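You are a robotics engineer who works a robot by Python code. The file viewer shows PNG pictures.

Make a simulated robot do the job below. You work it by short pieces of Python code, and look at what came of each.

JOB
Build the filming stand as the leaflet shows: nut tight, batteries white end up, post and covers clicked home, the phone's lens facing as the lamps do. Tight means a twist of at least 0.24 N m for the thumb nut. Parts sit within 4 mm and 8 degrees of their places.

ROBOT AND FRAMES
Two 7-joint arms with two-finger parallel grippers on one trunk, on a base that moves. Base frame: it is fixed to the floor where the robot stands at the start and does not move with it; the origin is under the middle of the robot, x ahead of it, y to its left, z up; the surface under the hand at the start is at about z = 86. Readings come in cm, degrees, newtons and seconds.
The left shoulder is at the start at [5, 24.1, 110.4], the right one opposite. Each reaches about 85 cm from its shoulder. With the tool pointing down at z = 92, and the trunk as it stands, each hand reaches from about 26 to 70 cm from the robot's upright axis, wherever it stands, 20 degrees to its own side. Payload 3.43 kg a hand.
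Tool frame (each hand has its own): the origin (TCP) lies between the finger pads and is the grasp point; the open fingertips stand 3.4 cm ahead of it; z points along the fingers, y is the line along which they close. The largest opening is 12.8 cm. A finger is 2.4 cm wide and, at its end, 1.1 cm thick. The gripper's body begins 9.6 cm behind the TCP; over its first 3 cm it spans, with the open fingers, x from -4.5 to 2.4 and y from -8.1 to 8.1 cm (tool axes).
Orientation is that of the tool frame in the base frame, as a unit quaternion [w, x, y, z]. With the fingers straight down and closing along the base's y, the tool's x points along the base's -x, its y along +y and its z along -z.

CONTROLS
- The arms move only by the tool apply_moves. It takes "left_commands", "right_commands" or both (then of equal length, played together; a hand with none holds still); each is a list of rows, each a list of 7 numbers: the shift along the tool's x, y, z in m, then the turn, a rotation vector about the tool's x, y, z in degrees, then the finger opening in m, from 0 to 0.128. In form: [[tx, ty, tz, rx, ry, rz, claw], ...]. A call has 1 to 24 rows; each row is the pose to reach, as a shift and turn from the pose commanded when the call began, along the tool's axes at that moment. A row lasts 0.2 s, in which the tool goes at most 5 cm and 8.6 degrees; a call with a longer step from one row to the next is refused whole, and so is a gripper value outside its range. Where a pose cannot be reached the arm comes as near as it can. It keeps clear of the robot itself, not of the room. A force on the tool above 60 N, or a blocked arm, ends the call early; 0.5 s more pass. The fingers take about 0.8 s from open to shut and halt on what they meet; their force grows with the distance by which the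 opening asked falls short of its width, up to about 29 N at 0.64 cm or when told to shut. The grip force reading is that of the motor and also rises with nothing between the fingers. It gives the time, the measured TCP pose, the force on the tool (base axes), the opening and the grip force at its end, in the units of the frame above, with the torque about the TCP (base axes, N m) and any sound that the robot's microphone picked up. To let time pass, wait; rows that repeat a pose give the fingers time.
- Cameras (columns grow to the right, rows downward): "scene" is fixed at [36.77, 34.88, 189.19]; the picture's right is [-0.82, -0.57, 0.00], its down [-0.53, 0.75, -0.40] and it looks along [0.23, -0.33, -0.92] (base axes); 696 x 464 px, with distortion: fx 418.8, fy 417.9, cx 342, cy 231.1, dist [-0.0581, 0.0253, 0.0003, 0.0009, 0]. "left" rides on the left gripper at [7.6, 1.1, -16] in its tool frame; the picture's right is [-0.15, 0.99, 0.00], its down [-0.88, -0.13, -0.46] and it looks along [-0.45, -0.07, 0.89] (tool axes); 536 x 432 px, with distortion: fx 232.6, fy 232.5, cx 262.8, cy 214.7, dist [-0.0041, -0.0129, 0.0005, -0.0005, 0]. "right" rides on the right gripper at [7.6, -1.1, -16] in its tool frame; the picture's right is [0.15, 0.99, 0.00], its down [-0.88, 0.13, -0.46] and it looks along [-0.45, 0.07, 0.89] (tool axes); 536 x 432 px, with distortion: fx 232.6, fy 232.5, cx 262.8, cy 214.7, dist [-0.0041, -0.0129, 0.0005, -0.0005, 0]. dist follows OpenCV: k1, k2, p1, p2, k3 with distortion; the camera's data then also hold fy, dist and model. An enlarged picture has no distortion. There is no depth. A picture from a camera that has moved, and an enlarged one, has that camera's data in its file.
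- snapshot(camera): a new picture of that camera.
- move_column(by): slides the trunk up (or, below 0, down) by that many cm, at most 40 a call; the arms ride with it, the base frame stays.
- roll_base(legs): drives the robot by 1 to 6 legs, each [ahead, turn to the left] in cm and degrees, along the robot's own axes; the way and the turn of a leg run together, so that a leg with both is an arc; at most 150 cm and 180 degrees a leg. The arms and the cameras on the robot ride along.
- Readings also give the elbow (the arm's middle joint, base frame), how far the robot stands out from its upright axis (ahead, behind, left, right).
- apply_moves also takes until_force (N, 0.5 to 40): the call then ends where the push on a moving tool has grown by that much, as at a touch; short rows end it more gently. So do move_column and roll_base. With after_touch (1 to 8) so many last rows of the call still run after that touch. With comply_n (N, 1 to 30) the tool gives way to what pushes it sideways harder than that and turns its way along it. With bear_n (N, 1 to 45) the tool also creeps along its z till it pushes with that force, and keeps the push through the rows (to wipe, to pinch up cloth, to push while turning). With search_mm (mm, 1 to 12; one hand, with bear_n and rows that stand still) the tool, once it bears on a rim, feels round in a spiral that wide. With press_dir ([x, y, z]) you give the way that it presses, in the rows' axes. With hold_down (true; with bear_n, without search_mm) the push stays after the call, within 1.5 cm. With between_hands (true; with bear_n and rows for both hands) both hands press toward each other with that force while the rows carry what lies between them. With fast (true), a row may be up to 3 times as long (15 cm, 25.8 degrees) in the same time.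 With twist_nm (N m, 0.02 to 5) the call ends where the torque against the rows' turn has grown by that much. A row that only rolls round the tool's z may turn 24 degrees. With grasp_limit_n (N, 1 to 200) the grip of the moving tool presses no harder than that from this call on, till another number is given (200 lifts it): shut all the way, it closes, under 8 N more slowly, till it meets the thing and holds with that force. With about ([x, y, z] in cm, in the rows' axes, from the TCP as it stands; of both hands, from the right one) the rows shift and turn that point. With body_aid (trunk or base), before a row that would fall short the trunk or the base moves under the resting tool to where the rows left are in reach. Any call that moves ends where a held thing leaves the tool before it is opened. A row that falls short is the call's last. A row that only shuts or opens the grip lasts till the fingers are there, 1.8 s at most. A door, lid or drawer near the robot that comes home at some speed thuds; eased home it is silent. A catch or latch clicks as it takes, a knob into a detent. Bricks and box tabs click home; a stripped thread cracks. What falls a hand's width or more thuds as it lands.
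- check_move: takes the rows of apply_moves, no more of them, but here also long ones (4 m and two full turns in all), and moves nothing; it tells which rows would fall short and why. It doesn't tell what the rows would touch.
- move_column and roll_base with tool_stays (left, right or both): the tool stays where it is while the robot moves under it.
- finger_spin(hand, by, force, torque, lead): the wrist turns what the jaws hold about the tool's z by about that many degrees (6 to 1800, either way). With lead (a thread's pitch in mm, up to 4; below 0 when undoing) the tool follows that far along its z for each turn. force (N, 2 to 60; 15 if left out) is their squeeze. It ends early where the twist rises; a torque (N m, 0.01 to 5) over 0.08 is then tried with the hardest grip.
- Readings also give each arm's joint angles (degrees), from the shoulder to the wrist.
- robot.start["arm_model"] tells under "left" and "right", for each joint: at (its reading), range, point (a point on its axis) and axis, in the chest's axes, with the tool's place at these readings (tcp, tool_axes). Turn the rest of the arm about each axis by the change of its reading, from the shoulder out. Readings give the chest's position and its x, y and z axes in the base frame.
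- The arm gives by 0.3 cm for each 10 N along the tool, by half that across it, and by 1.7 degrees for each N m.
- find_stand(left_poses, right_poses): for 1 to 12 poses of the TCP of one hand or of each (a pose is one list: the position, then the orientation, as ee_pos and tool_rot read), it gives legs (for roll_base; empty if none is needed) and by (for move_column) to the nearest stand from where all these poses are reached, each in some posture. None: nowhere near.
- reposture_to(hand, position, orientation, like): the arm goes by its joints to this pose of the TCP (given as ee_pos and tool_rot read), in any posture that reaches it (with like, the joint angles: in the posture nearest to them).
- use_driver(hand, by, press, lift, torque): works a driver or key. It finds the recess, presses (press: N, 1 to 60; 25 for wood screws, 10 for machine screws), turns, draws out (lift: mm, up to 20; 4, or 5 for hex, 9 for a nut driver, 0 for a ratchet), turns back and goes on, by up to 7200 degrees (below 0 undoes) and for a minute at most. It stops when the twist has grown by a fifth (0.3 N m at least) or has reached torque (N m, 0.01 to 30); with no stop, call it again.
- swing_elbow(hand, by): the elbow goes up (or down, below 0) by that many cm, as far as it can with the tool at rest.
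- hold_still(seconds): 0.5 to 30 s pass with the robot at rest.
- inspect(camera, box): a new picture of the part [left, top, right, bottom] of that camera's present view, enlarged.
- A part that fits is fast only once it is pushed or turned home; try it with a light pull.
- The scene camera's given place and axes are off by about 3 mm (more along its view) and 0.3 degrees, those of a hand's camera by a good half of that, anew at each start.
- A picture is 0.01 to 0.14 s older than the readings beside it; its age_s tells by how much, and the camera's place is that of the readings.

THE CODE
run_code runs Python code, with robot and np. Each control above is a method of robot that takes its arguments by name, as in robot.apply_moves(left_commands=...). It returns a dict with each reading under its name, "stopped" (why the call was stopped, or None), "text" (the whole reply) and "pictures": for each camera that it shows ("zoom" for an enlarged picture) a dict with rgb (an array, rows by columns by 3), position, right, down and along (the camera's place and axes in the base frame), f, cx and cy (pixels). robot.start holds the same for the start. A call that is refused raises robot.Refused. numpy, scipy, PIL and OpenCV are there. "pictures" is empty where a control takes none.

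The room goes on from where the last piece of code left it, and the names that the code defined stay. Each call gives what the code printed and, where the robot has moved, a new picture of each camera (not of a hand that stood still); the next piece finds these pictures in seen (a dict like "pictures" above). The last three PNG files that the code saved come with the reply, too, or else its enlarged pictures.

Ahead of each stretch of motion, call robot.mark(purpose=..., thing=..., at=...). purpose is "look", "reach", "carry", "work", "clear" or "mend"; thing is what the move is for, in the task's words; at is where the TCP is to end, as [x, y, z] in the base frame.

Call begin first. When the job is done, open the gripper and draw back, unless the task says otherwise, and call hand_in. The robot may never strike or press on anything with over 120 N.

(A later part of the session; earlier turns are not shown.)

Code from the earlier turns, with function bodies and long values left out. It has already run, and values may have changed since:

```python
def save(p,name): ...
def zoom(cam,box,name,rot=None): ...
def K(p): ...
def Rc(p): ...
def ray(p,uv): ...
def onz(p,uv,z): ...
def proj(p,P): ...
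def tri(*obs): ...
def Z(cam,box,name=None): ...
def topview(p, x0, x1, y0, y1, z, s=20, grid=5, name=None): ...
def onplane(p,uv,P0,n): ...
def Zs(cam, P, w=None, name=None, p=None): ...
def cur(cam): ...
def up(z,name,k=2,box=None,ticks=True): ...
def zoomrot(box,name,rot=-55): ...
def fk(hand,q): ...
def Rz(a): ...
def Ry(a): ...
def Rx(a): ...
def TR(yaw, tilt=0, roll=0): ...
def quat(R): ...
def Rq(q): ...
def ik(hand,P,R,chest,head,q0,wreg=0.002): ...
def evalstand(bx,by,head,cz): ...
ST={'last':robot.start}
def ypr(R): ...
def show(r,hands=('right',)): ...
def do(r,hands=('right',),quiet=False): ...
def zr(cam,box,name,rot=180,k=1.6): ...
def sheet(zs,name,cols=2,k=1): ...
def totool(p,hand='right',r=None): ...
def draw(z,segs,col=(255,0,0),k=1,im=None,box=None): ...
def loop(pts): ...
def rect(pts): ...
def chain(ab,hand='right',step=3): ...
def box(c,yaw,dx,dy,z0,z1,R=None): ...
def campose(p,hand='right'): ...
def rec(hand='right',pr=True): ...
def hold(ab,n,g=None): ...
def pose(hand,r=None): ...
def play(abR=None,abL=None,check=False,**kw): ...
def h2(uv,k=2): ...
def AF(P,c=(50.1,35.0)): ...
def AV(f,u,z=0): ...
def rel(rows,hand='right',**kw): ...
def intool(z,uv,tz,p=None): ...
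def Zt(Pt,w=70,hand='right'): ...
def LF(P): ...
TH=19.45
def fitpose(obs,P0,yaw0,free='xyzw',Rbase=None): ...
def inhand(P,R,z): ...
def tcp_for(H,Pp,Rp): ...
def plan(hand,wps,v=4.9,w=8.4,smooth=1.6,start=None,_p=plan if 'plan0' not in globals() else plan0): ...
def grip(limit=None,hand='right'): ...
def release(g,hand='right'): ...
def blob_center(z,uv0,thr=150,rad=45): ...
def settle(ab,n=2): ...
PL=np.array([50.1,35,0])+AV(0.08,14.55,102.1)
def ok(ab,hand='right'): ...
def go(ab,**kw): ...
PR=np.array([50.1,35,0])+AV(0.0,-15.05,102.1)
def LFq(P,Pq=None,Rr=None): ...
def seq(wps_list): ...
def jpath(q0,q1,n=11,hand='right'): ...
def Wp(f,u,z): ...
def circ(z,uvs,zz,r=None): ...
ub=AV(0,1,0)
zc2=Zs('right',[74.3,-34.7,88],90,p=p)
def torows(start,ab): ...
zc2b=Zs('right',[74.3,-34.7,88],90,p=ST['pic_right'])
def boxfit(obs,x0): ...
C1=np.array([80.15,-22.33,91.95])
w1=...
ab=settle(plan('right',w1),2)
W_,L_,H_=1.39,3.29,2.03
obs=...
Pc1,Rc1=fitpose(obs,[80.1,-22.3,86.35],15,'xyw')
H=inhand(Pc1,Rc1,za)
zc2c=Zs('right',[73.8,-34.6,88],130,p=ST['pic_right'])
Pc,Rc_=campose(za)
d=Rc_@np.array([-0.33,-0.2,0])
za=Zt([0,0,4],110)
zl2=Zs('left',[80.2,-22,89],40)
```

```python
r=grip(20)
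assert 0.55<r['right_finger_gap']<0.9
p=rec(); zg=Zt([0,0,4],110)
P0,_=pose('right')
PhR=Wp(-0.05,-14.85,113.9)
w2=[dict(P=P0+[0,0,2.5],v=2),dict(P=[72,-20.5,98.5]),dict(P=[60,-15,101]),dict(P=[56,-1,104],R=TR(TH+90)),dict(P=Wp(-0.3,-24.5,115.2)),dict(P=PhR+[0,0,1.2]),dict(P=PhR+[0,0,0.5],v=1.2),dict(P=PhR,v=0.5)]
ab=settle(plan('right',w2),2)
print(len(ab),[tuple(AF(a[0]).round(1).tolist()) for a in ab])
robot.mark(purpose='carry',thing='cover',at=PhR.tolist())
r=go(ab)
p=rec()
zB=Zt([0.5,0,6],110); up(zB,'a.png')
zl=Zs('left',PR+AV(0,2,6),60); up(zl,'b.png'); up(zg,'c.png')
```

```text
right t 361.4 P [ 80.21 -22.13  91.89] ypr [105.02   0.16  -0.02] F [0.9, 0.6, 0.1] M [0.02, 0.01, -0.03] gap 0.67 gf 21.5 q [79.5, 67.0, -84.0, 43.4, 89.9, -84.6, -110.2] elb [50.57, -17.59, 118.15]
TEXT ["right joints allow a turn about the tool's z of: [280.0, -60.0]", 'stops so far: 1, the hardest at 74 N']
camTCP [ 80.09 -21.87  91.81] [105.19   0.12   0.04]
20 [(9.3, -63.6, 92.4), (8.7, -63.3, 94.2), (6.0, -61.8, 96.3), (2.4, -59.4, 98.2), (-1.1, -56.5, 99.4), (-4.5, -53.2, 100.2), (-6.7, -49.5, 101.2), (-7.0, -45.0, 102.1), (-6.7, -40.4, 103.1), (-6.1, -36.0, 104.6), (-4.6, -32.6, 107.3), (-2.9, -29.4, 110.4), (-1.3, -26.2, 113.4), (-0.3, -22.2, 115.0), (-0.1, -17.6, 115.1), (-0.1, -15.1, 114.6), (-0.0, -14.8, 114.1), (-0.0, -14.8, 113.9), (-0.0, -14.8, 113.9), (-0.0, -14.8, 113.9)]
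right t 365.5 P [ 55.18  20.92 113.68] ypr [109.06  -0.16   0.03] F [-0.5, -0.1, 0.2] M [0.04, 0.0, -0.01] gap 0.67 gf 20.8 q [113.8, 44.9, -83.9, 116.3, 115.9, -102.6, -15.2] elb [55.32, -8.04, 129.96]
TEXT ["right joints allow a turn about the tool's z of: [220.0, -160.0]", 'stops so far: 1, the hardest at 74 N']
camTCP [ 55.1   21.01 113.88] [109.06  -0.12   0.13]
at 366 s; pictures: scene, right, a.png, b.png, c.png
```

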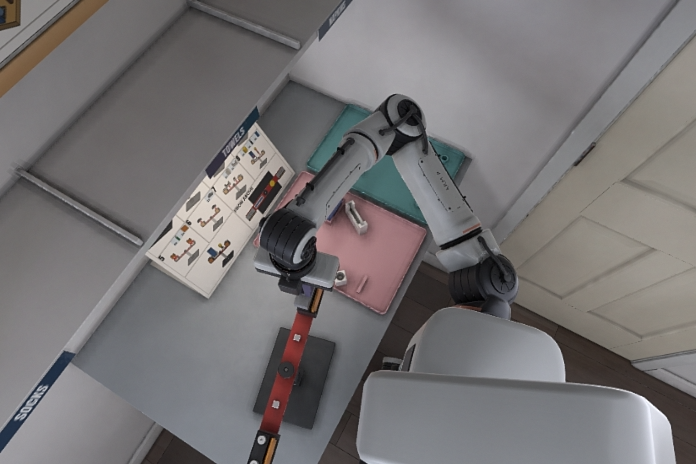

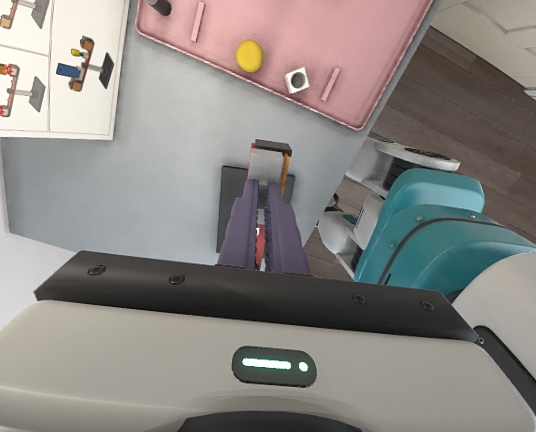

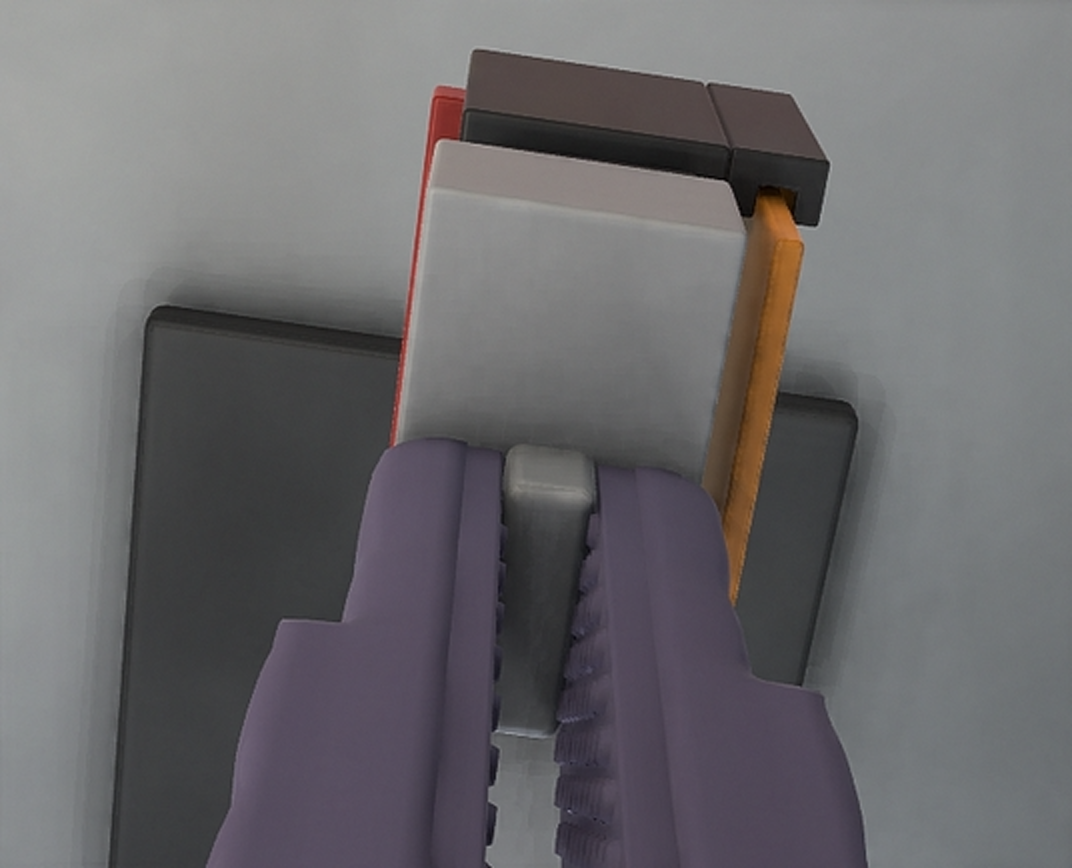

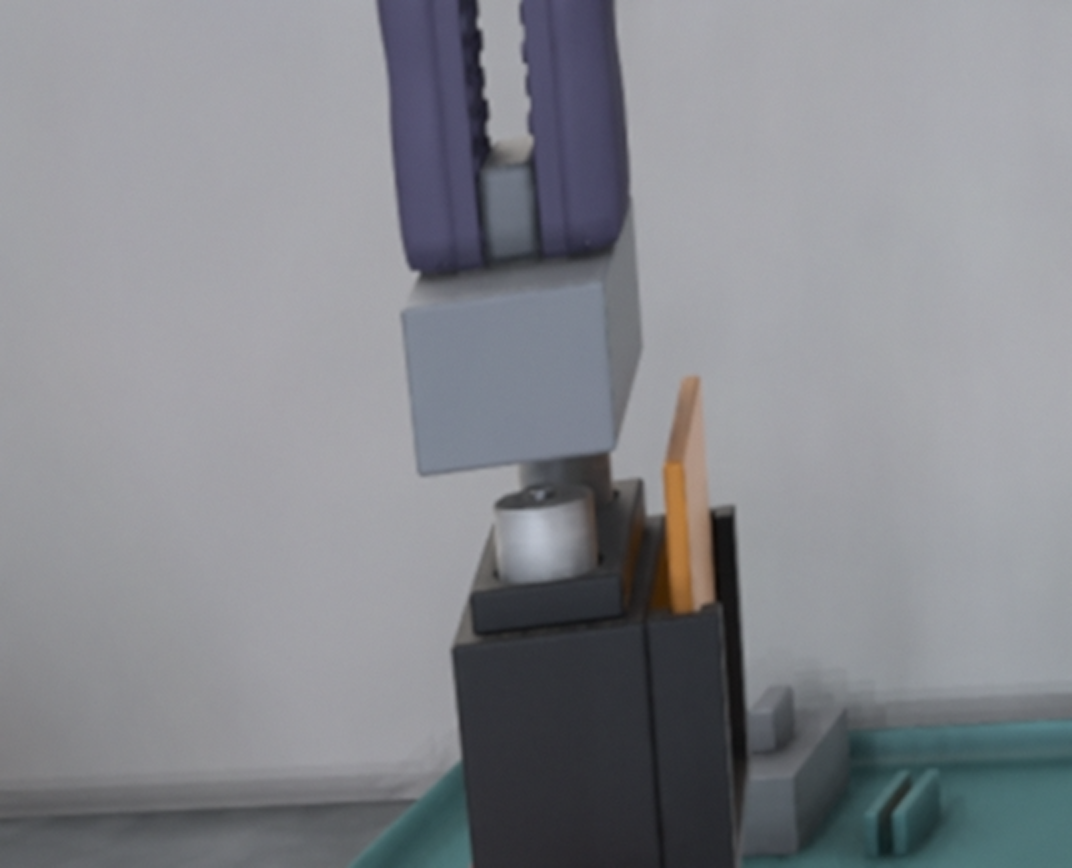

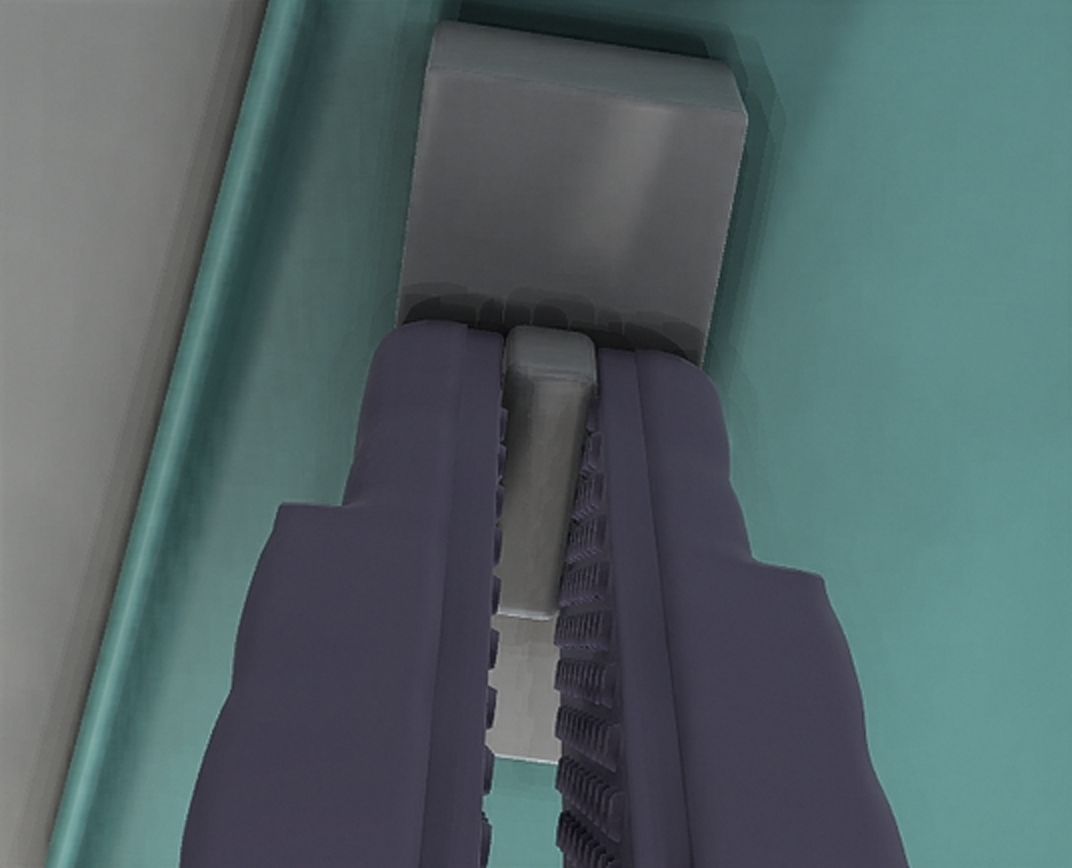

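```python
def ob(z,lst): return [(z,h2(u),m) for u,m in lst]
W_,L_,H_=1.4,3.3,2.03
Pc,Rc_=campose(zB)
cv_r=ob(zB,[((436,139),(W_,-L_,0)),((731,181),(-W_,-L_,0)),((429,186),(W_,-L_,H_)),((746,232),(-W_,-L_,H_))])
lp_r=ob(zB,[((466,110),(1.4,-3.3,3.7)),((729,147),(-1.4,-3.3,3.7)),((830,162),(-2.43,-3.3,3.7)),((474,48),(1.4,-3.3,0)),((708,82),(-1.4,-3.3,0)),((794,94),(-2.43,-3.3,0))])
a,Ra=fitpose(cv_r,Pc-[0,0,5.47],TH,'xyw'); b,Rb=fitpose(lp_r,[55.1,20.9,102.35],TH,'xyw'); print(AF(a),AF(b),AF(Pc))
a,Ra=fitpose(cv_r,Pc-[0,0,5.47],TH,'xyzw'); b,Rb=fitpose(lp_r,[55.1,20.9,102.35],TH,'xyzw'); print(AF(a),AF(b))
e=lambda P,R,y:AF(P+R@np.array([0,y,0]))
print('right cam, -u end', e(a,Ra,-3.3),e(b,Rb,-3.3))
un=PR+AV(0,3.4,0)
for n,u in dict(cbl=(420,475),cbr=(613,448),ctl=(402,314),ctr=(603,279),ll=(453,651),lr=(646,622)).items(): print(n,AF(onplane(zl,h2(u),un,ub)))
un=PR+AV(0,-3.2,0)
for n,u in dict(cfar_b=(642,355),cfar_t=(632,200),rail_far=(735,506),step_far=(642,479)).items(): print(n,AF(onplane(zl,h2(u),un,ub)))
print('filter top',AF(onz(zB,h2((792,240)),108.05)),AF(onz(zB,h2((727,560)),108.05)))
print('base',[AF(onz(zB,h2(u),87.2)) for u in [(147,322),(858,420)]])
```

```text
fit [ 55.11  20.92 108.41] yaw 19.34 p 0.00 r 0.00 rms px 0.96
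fit [ 54.87  20.95 102.35] yaw 19.52 p 0.00 r 0.00 rms px 0.87
[  0.04 -14.95 108.41] [ -0.18 -14.84 102.35] [  0.06 -14.86 113.88]
fit [ 55.08  20.97 108.1 ] yaw 19.34 p 0.00 r 0.00 rms px 0.47
fit [ 54.84  20.97 102.19] yaw 19.53 p 0.00 r 0.00 rms px 0.80
[  0.02 -14.89 108.1 ] [ -0.2  -14.81 102.19]
right cam, -u end [  0.02 -18.19 108.1 ] [ -0.19 -18.11 102.19]
cbl [  1.57 -11.65 108.1 ]
cbr [ -1.13 -11.65 108.12]
ctl [  1.6  -11.65 110.09]
ctr [ -1.16 -11.65 110.18]
ll [  1.35 -11.65 105.8 ]
lr [ -1.42 -11.65 105.87]
cfar_b [ -1.18 -18.25 108.04]
cfar_t [ -1.19 -18.25 110.07]
rail_far [ -2.44 -18.25 105.83]
step_far [ -1.06 -18.25 106.37]
filter top [ -2.08 -17.71 108.05] [ -2.04 -14.38 108.05]
base [array([ 6.85, -9.89, 87.2 ]), array([-7.03, -9.87, 87.2 ])]
at 366 s; pictures: none, as the robot has not moved
```

```python
d=AV(-0.19,0.06,0)
r=rel([(d+[0,0,-k],0) for k in (0.1,0.5,1.0,1.35,1.35,1.35)],until_force=3)
p=rec()
zB=Zt([0.5,0,6],110); up(zB,'a.png')
zl=Zs('left',PR+AV(0,2,5),45); up(zl,'b.png')
```

```text
right t 366.9 P [ 55.05  20.94 112.56] ypr [109.06  -0.13   0.19] F [-0.2, -0.4, 0.1] M [-0.04, 0.01, 0.01] gap 0.67 gf 21.3 q [112.5, 45.4, -84.4, 117.8, 114.6, -101.4, -14.7] elb [55.46, -8.44, 129.81]
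TEXT ["right joints allow a turn about the tool's z of: [210.0, -160.0]", 'stops so far: 1, the hardest at 74 N']
camTCP [ 55.15  20.99 112.49] [109.04  -0.13   0.17]
at 367 s; pictures: scene, right, a.png, b.png
```

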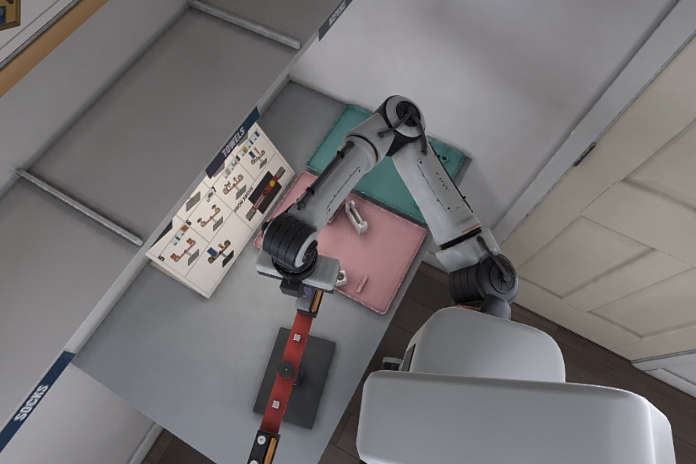

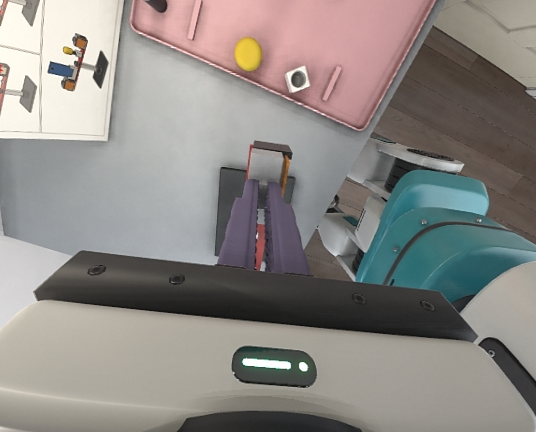

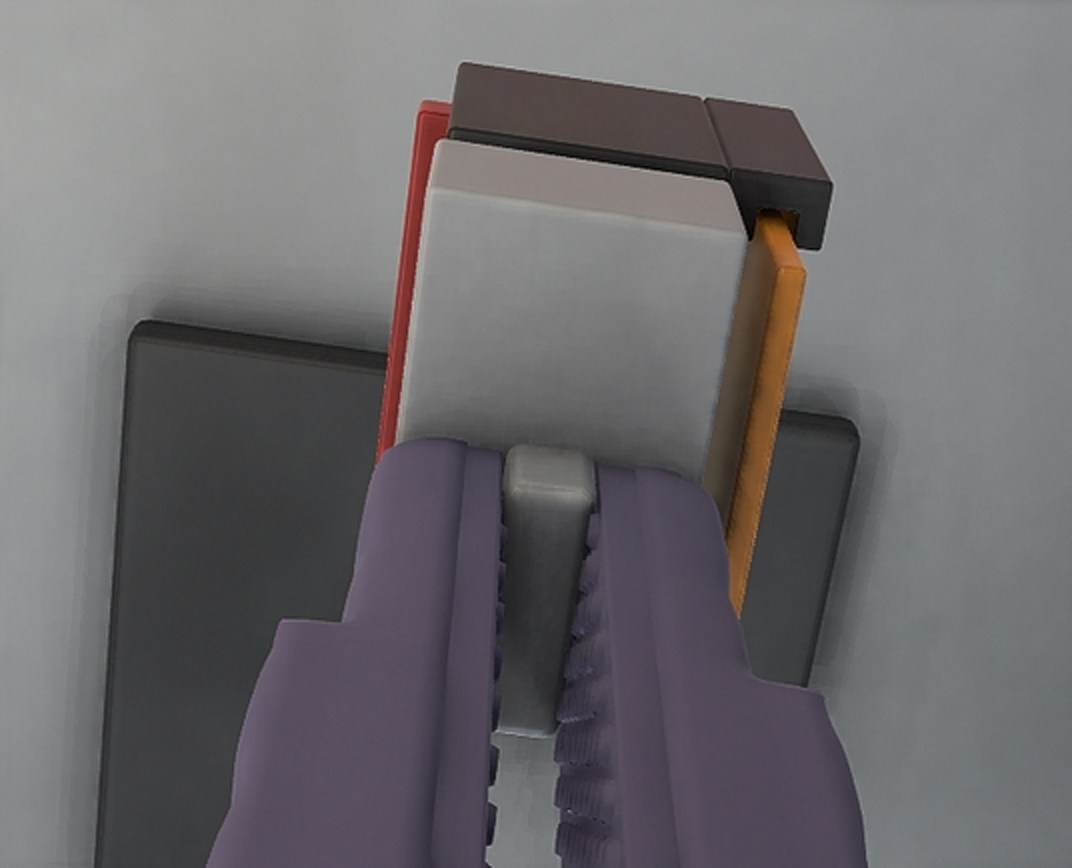

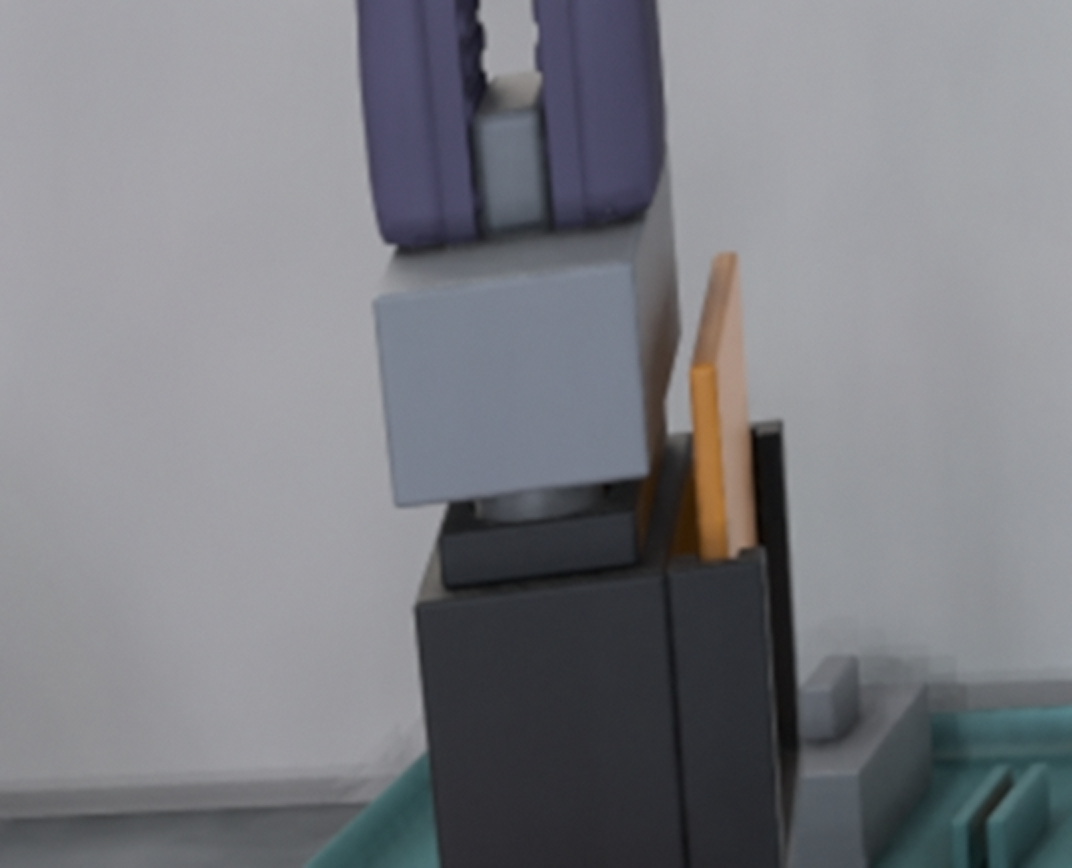

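```python
Pc,Rc_=campose(zB)
cv_r=ob(zB,[((436,139),(W_,-L_,0)),((731,181),(-W_,-L_,0)),((429,186),(W_,-L_,H_)),((746,232),(-W_,-L_,H_))])
lp_r=ob(zB,[((450,128),(1.4,-3.3,3.7)),((729,167),(-1.4,-3.3,3.7)),((833,183),(-2.43,-3.3,3.7)),((460,62),(1.4,-3.3,0)),((705,97),(-1.4,-3.3,0)),((794,110),(-2.43,-3.3,0))])
un=PR+AV(0,3.4,0); q={}
for n,u in dict(cbl=(395,505),cbr=(649,474),ll=(416,605),lr=(666,567)).items(): q[n]=AF(onplane(zl,h2(u),un,ub)); print(n,q[n])
dz=(q['cbl'][2]+q['cbr'][2]-q['ll'][2]-q['lr'][2])/2; df=(q['cbl'][0]+q['cbr'][0]-q['ll'][0]-q['lr'][0])/2; print('dz',dz,'df',df)
zc_=Pc[2]-5.6
a,Ra=fitpose(cv_r,[55,21,zc_],TH,'xyw'); b,Rb=fitpose(lp_r,[55.1,20.9,zc_-dz-3.7],TH,'xyw'); print('right cam, -u end', e(a,Ra,-3.3),e(b,Rb,-3.3))
```

```text
cbl [  1.47 -11.65 106.87]
cbr [ -1.29 -11.65 106.87]
ll [  1.35 -11.65 105.85]
lr [ -1.41 -11.65 105.93]
dz 0.980000000000004 df 0.11999999999999988
fit [ 55.14  20.92 106.89] yaw 19.31 p 0.00 r 0.00 rms px 0.67
fit [ 55.03  20.95 102.21] yaw 19.47 p 0.00 r 0.00 rms px 0.65
right cam, -u end [  0.06 -18.25 106.89] [ -0.03 -18.19 102.21]
at 367 s; pictures: none, as the robot has not moved
```

```python
d=AV(-0.11,0.05,0)
robot.mark(purpose='carry',thing='cover',at=[54.95,20.98,111.5])
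r=rel([(d+[0,0,-k],0) for k in (0.05,0.2,0.35,0.5,0.65,0.8,0.95,1.1,1.2)],until_force=5)
p=rec()
zB=Zt([0.5,0,6],110); up(zB,'a.png')
zl=Zs('left',PR+AV(0,2,5),45); up(zl,'b.png')
zbase0=Zs('left',Wp(0,9.9,87),90); up(zbase0,'c.png')
```

```text
right t 369.1 P [ 55.06  20.73 111.67] ypr [109.06   0.19   0.13] F [-1.3, 2.8, 0.2] M [0.18, 0.1, -0.02] gap 0.67 gf 21.0 q [112.5, 46.2, -85.9, 119.0, 114.0, -99.7, -14.9] elb [55.3, -8.91, 129.38]
STOPPED stopped in row 9 (right hand): the force on the tool changed by as much as was asked; the commanded pose now lies on the row's line, as far along as the tool got
TEXT ["right joints allow a turn about the tool's z of: [210.0, -160.0]", 'heard: snap', 'stops so far: 1, the hardest at 74 N', "stopped in row 9 (right hand): the force on the tool changed by as much as was asked; the commanded pose now lies on the row's line, as far along as the tool got"]
camTCP [ 55.05  21.15 111.6 ] [109.04   0.34   0.19]
at 369 s; pictures: scene, right, a.png, b.png, c.png
```

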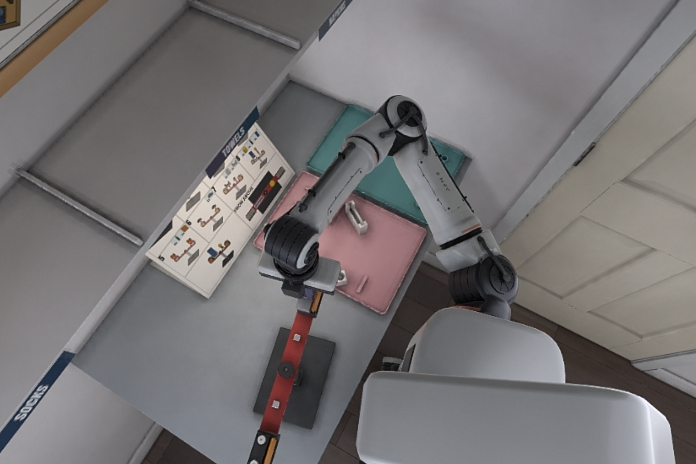

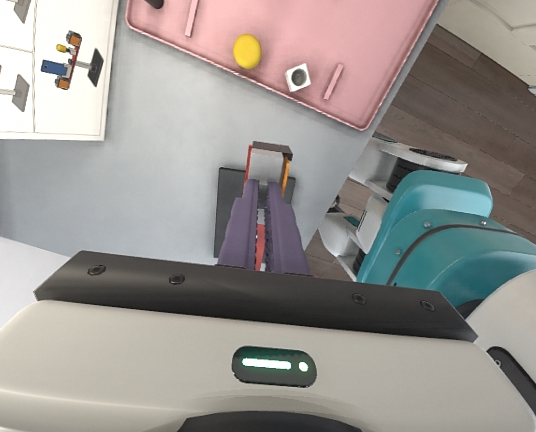

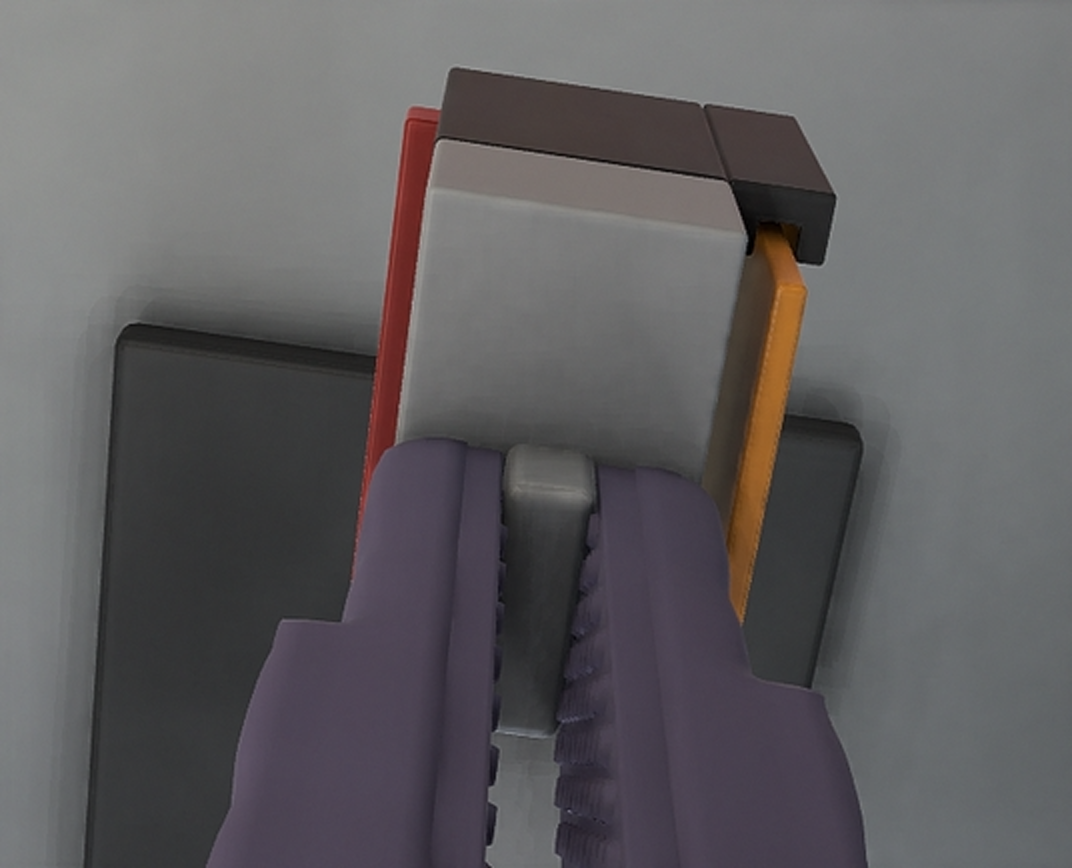

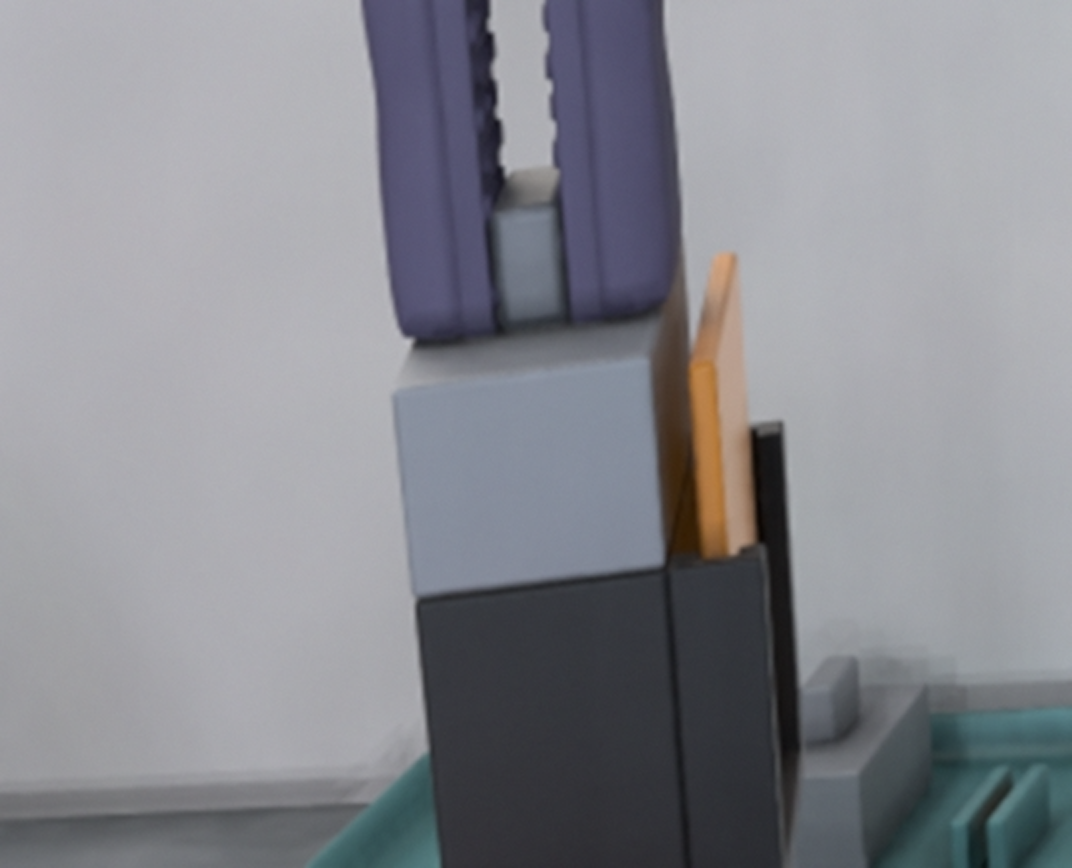

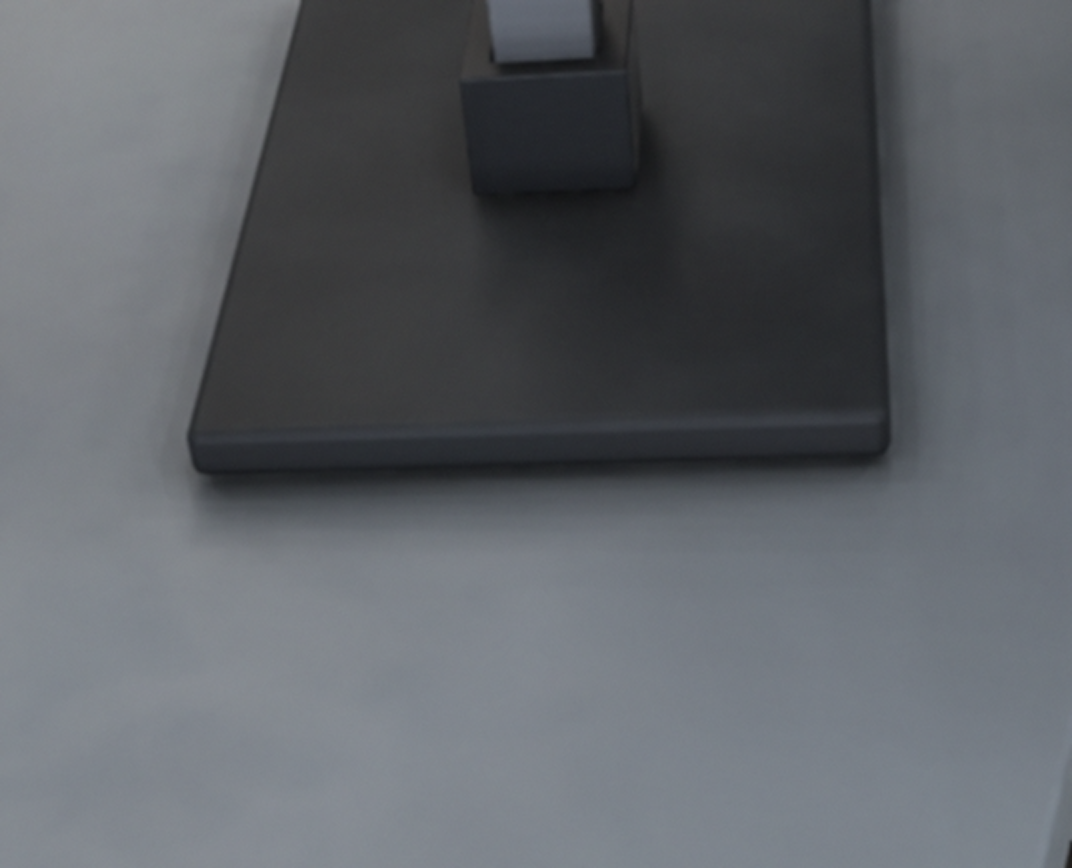

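```python
robot.mark(purpose='work',thing='cover',at=[55.05,20.95,111.85])
r=rel([(AV(0,0.04,0.12),0),(AV(0,0.06,0.25),0),(AV(0,0.06,0.25),0),(AV(0,0.06,0.25),0)],until_force=4)
p=rec()
zl=Zs('left',PR+AV(0,2,3),60); up(zl,'b.png')
```

```text
right t 370.1 P [ 55.03  20.87 111.87] ypr [108.96   0.05   0.32] F [-0.3, 1.3, -1.9] M [0.12, 0.04, -0.02] gap 0.67 gf 20.7 q [112.8, 45.8, -85.7, 118.7, 114.3, -100.1, -14.7] elb [55.35, -8.57, 129.6]
TEXT ["right joints allow a turn about the tool's z of: [210.0, -160.0]", 'stops so far: 1, the hardest at 74 N']
camTCP [ 54.96  21.05 111.85] [109.05   0.12   0.2 ]
at 370 s; pictures: scene, b.png
```

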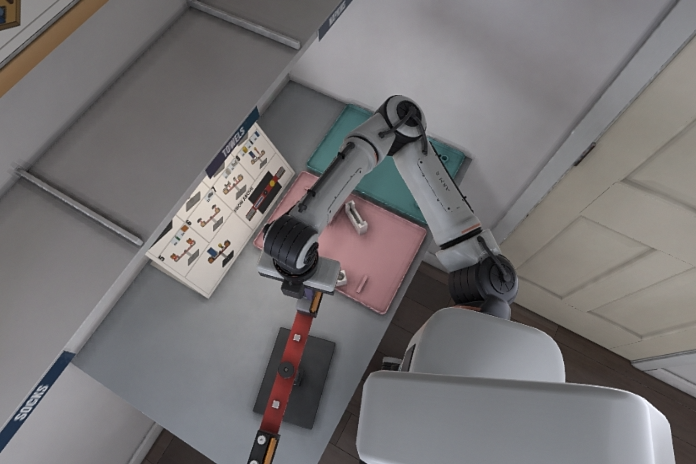

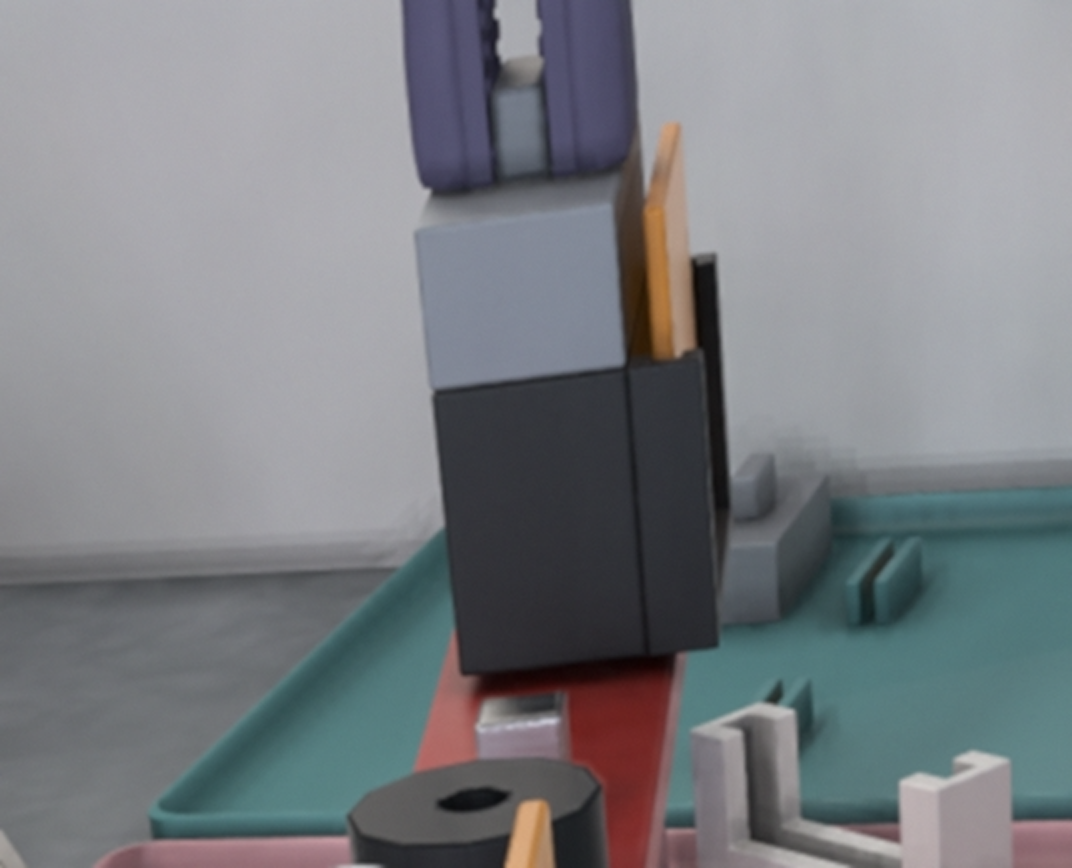

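```python
r=rel([([0,0,-0.15],0),([0,0,-0.28],0),([0,0,-0.36],0)],until_force=3.5)
zl=Zs('left',PR+AV(0,2,3),60); up(zl,'b.png')
o2=ob(zc2c,[((551,42),(W_,-L_,H_)),((804,142),(-W_,-L_,H_)),((457,837),(-W_,L_,H_)),((232,763),(W_,L_,H_)),((456,85),(W_,-L_,0)),((173,742),(W_,L_,0))])
fitpose(o2,[73.8,-34.6,86.35],8,'xyw'); fitpose(o2,[73.8,-34.6,86.35],8,'xyzw')
o3=ob(zc2,[((388,9),(-W_,L_,0)),((673,41),(W_,L_,0)),((405,67),(-W_,L_,H_)),((718,105),(W_,L_,H_))]); fitpose(o3,[73.8,-34.6,86.35],8,'xyw')
o4=ob(zc2b,[((389,40),(-W_,L_,H_)),((725,78),(W_,L_,H_)),((562,755),(W_,-L_,H_))]); fitpose(o4,[73.8,-34.6,86.35],8,'xyw')
```

```text
right t 371.0 P [ 54.78  20.87 111.56] ypr [108.96  -0.13   0.19] F [-0.2, -0.9, 2.2] M [0.07, 0.06, -0.03] gap 0.67 gf 21.0 q [112.5, 45.8, -85.8, 119.0, 113.9, -99.8, -14.6] elb [55.18, -8.53, 129.23]
TEXT ["right joints allow a turn about the tool's z of: [210.0, -160.0]", 'stops so far: 1, the hardest at 74 N']
fit [ 73.97 -34.28  86.35] yaw 7.30 p 0.00 r 0.00 rms px 1.84
fit [ 73.89 -34.34  86.14] yaw 7.27 p 0.00 r 0.00 rms px 1.25
fit [ 73.86 -34.63  86.35] yaw 7.88 p 0.00 r 0.00 rms px 1.43
fit [ 73.69 -34.54  86.35] yaw 7.57 p 0.00 r 0.00 rms px 1.86
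at 371 s; pictures: scene, b.png
```

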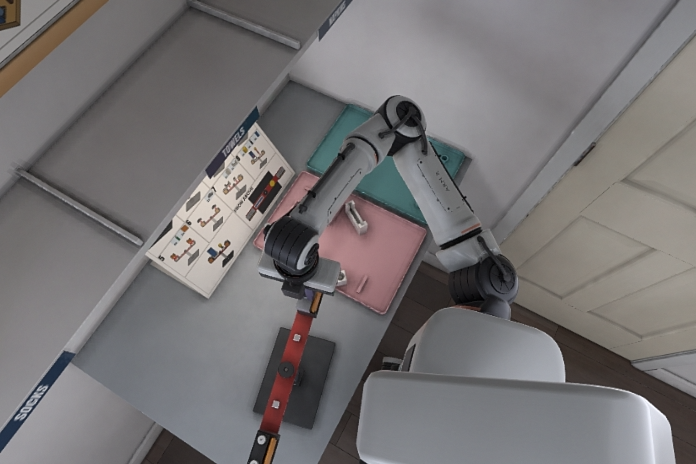

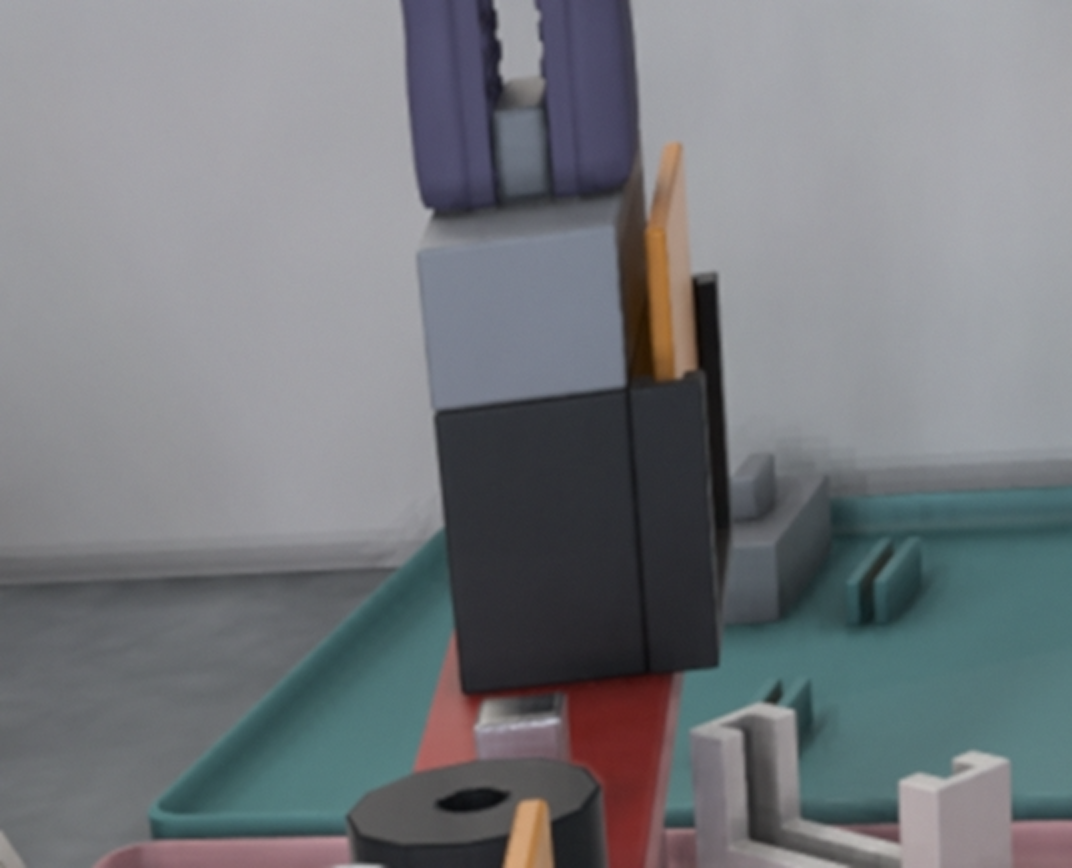

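```python
P0,_=pose('right')
RC2=TR(-82.4,6); C2=np.array([73.83,-34.2,91.93])
w1=[dict(P=P0+[0,0,2.6],v=2.0,g=1.5),dict(P=Wp(-1,-23,114),R=TR(85),g=2.2),dict(P=[56,-1,104],R=TR(35,1)),dict(P=[60,-17,101.5],R=TR(-15,3)),dict(P=[70,-28,98],R=TR(-72,5.5)),dict(P=C2+[-0.3,0.7,3.6],R=RC2,v=4),dict(P=C2+[0,0,2.5],v=1.5),dict(P=C2+[0,0,1.7],v=0.9)]
PhL=Wp(0.0,14.75,113.9)
w2=[dict(P=C2,t=1),dict(P=C2+[0,0,2.5],v=2),dict(P=[68,-27,98.5],R=TR(-66,6)),dict(P=[59,-15,101],R=TR(-36,6)),dict(P=[55,-1,104],R=TR(-6,6)),dict(P=Wp(-6,-24,116),R=TR(28,6)),dict(P=Wp(-2,0,116),R=TR(78,6)),dict(P=PhL+[0,0,1.5],R=TR(TH+90,6)),dict(P=PhL-[0,0,2.3])]
print(ok(seq([w1,w2])))
robot.mark(purpose='clear',thing='cover',at=[54.9,20.9,114.2])
r=release(1.45)
ab=settle(plan('right',w1),2); print(len(ab))
robot.mark(purpose='reach',thing='cover',at=C2.tolist())
r=go(ab)
p=rec()
za=Zt([0,0,5],110); up(za,'a.png')
zl=Zs('left',PR+AV(0,2,3),60); up(zl,'b.png')
```

```text
True
right t 371.6 P [ 54.78  20.85 111.55] ypr [109.06  -0.     0.  ] F [0.3, -0.8, 4.0] M [0.0, 0.01, -0.01] gap 1.4 gf 0.0 q [112.5, 45.9, -85.8, 119.1, 113.9, -99.8, -14.6] elb [55.18, -8.53, 129.23]
TEXT ["right joints allow a turn about the tool's z of: [210.0, -160.0]", 'stops so far: 1, the hardest at 74 N']
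30
right t 378.1 P [ 74.37 -34.21  93.8 ] ypr [-82.29   6.18   0.07] F [-0.1, 0.3, 0.1] M [-0.02, -0.01, 0.0] gap 2.18 gf 0.1 q [95.4, 78.4, -106.6, 44.2, 93.3, -80.4, 66.9] elb [45.95, -21.39, 120.78]
TEXT ["right joints allow a turn about the tool's z of: [100.0, -240.0]", 'stops so far: 1, the hardest at 74 N']
camTCP [ 74.28 -34.2   93.82] [-82.16   6.23   0.18]
at 378 s; pictures: scene, right, a.png, b.png
```

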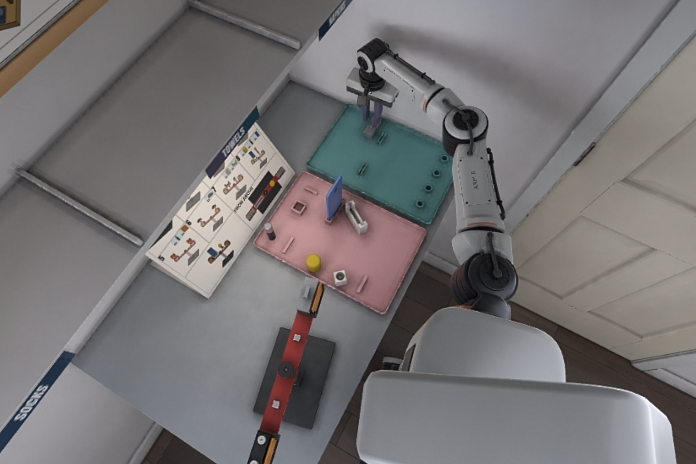

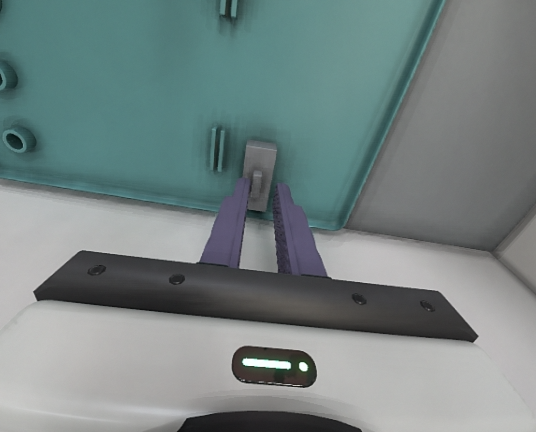

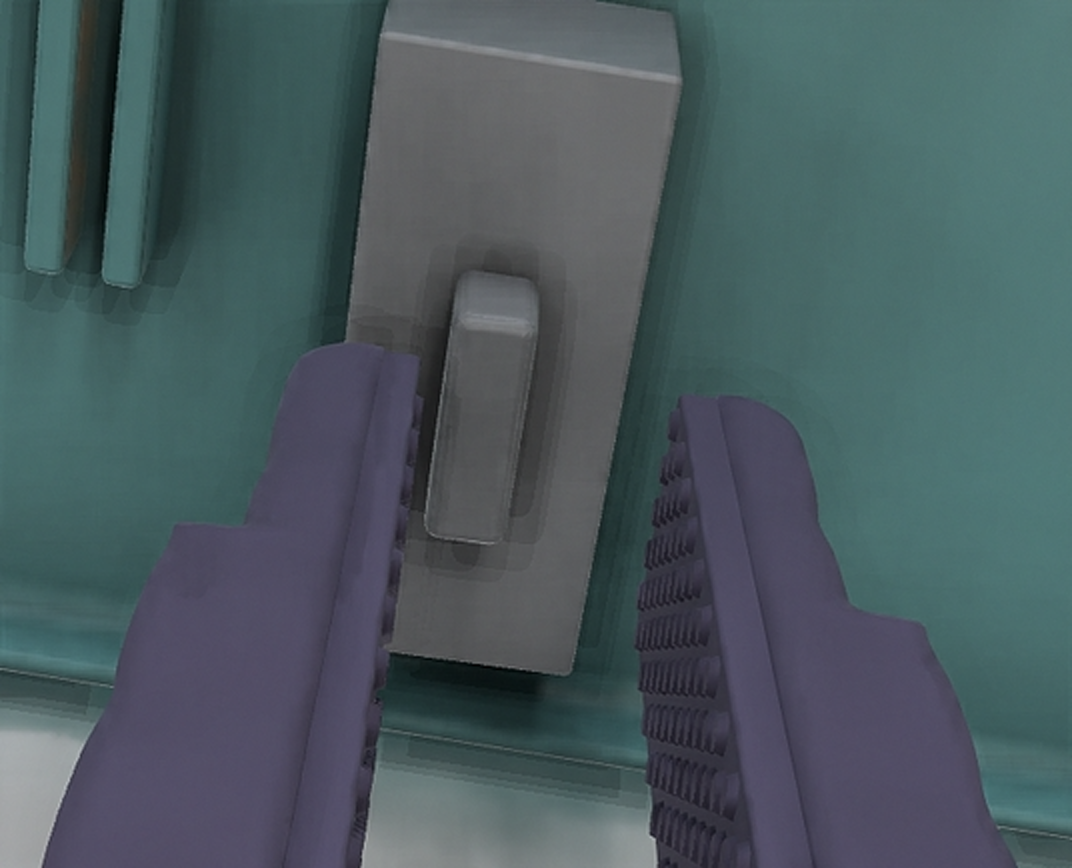

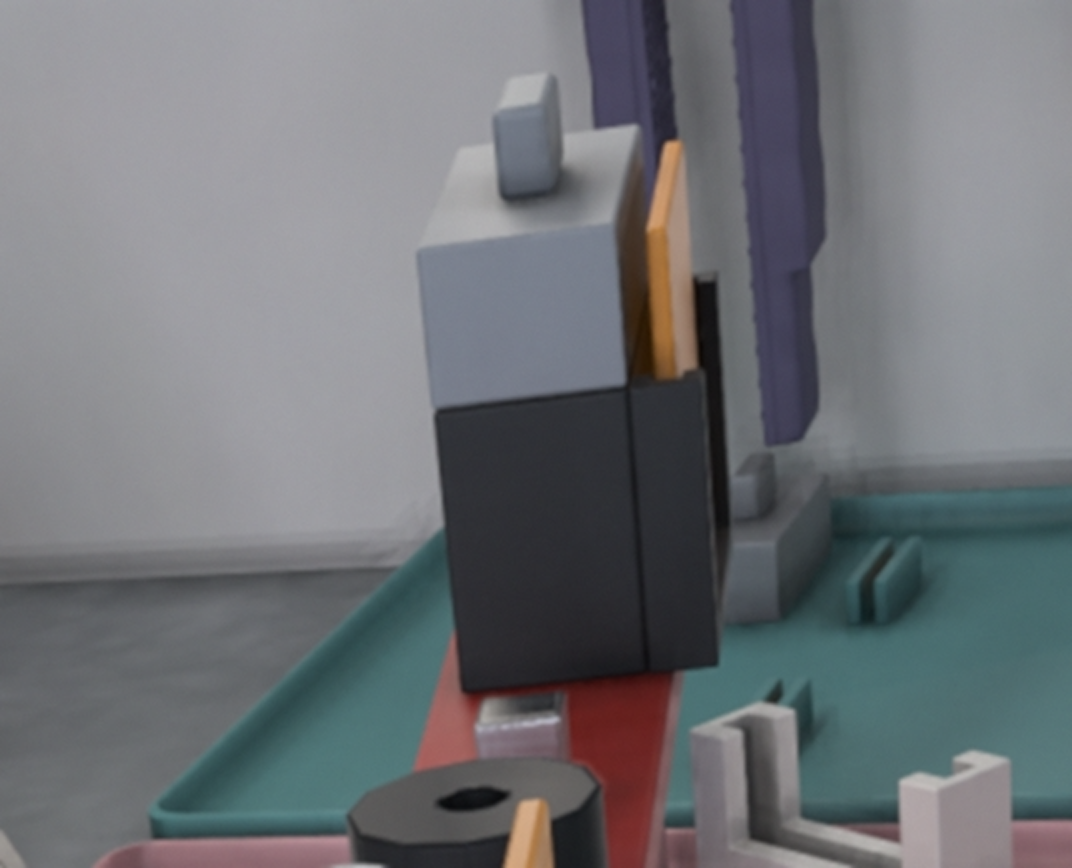

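```python
Pc,Rc_=campose(za)
o2=ob(za,[((381,34),(-W_,L_,H_)),((683,80),(W_,L_,H_)),((572,676),(W_,-L_,H_)),((671,12),(W_,L_,0))])
fitpose(o2,[73.8,-34.6,86.35],8,'xyzw'); Pq,Rq_=fitpose(o2,[73.8,-34.6,86.35],8,'xyw')
tgt=Pq+[0,0,2.55]-Rc_@np.array([0.03,0.02,3.0]); d=tgt-Pc; print(tgt,d)
d=d*[0.8,0.8,1]; d[2]=91.97-Pc[2]
r=rel([(d*[1,1,0.45],2.2),(d,2.2),(d,2.2),(d,2.2)],until_force=4)
p=rec(); za=Zt([0,0,4],110); up(za,'a.png')
```

```text
fit [ 73.82 -34.61  86.2 ] yaw 7.82 p 0.00 r 0.00 rms px 0.78
fit [ 73.81 -34.56  86.35] yaw 7.81 p 0.00 r 0.00 rms px 1.04
[ 73.74047932 -34.27301841  91.88548629] [-0.54384692 -0.07396593 -1.93207507]
right t 379.4 P [ 73.74 -34.21  91.99] ypr [-82.29   6.18   0.07] F [0.4, -0.7, 0.0] M [0.0, 0.02, 0.04] gap 2.18 gf 0.0 q [92.6, 79.4, -106.9, 45.7, 94.8, -77.7, 67.4] elb [45.53, -21.61, 120.38]
TEXT ["right joints allow a turn about the tool's z of: [100.0, -240.0]", 'stops so far: 1, the hardest at 74 N']
camTCP [ 73.65 -34.32  92.07] [-82.27   6.16   0.05]
at 379 s; pictures: scene, right, a.png
```

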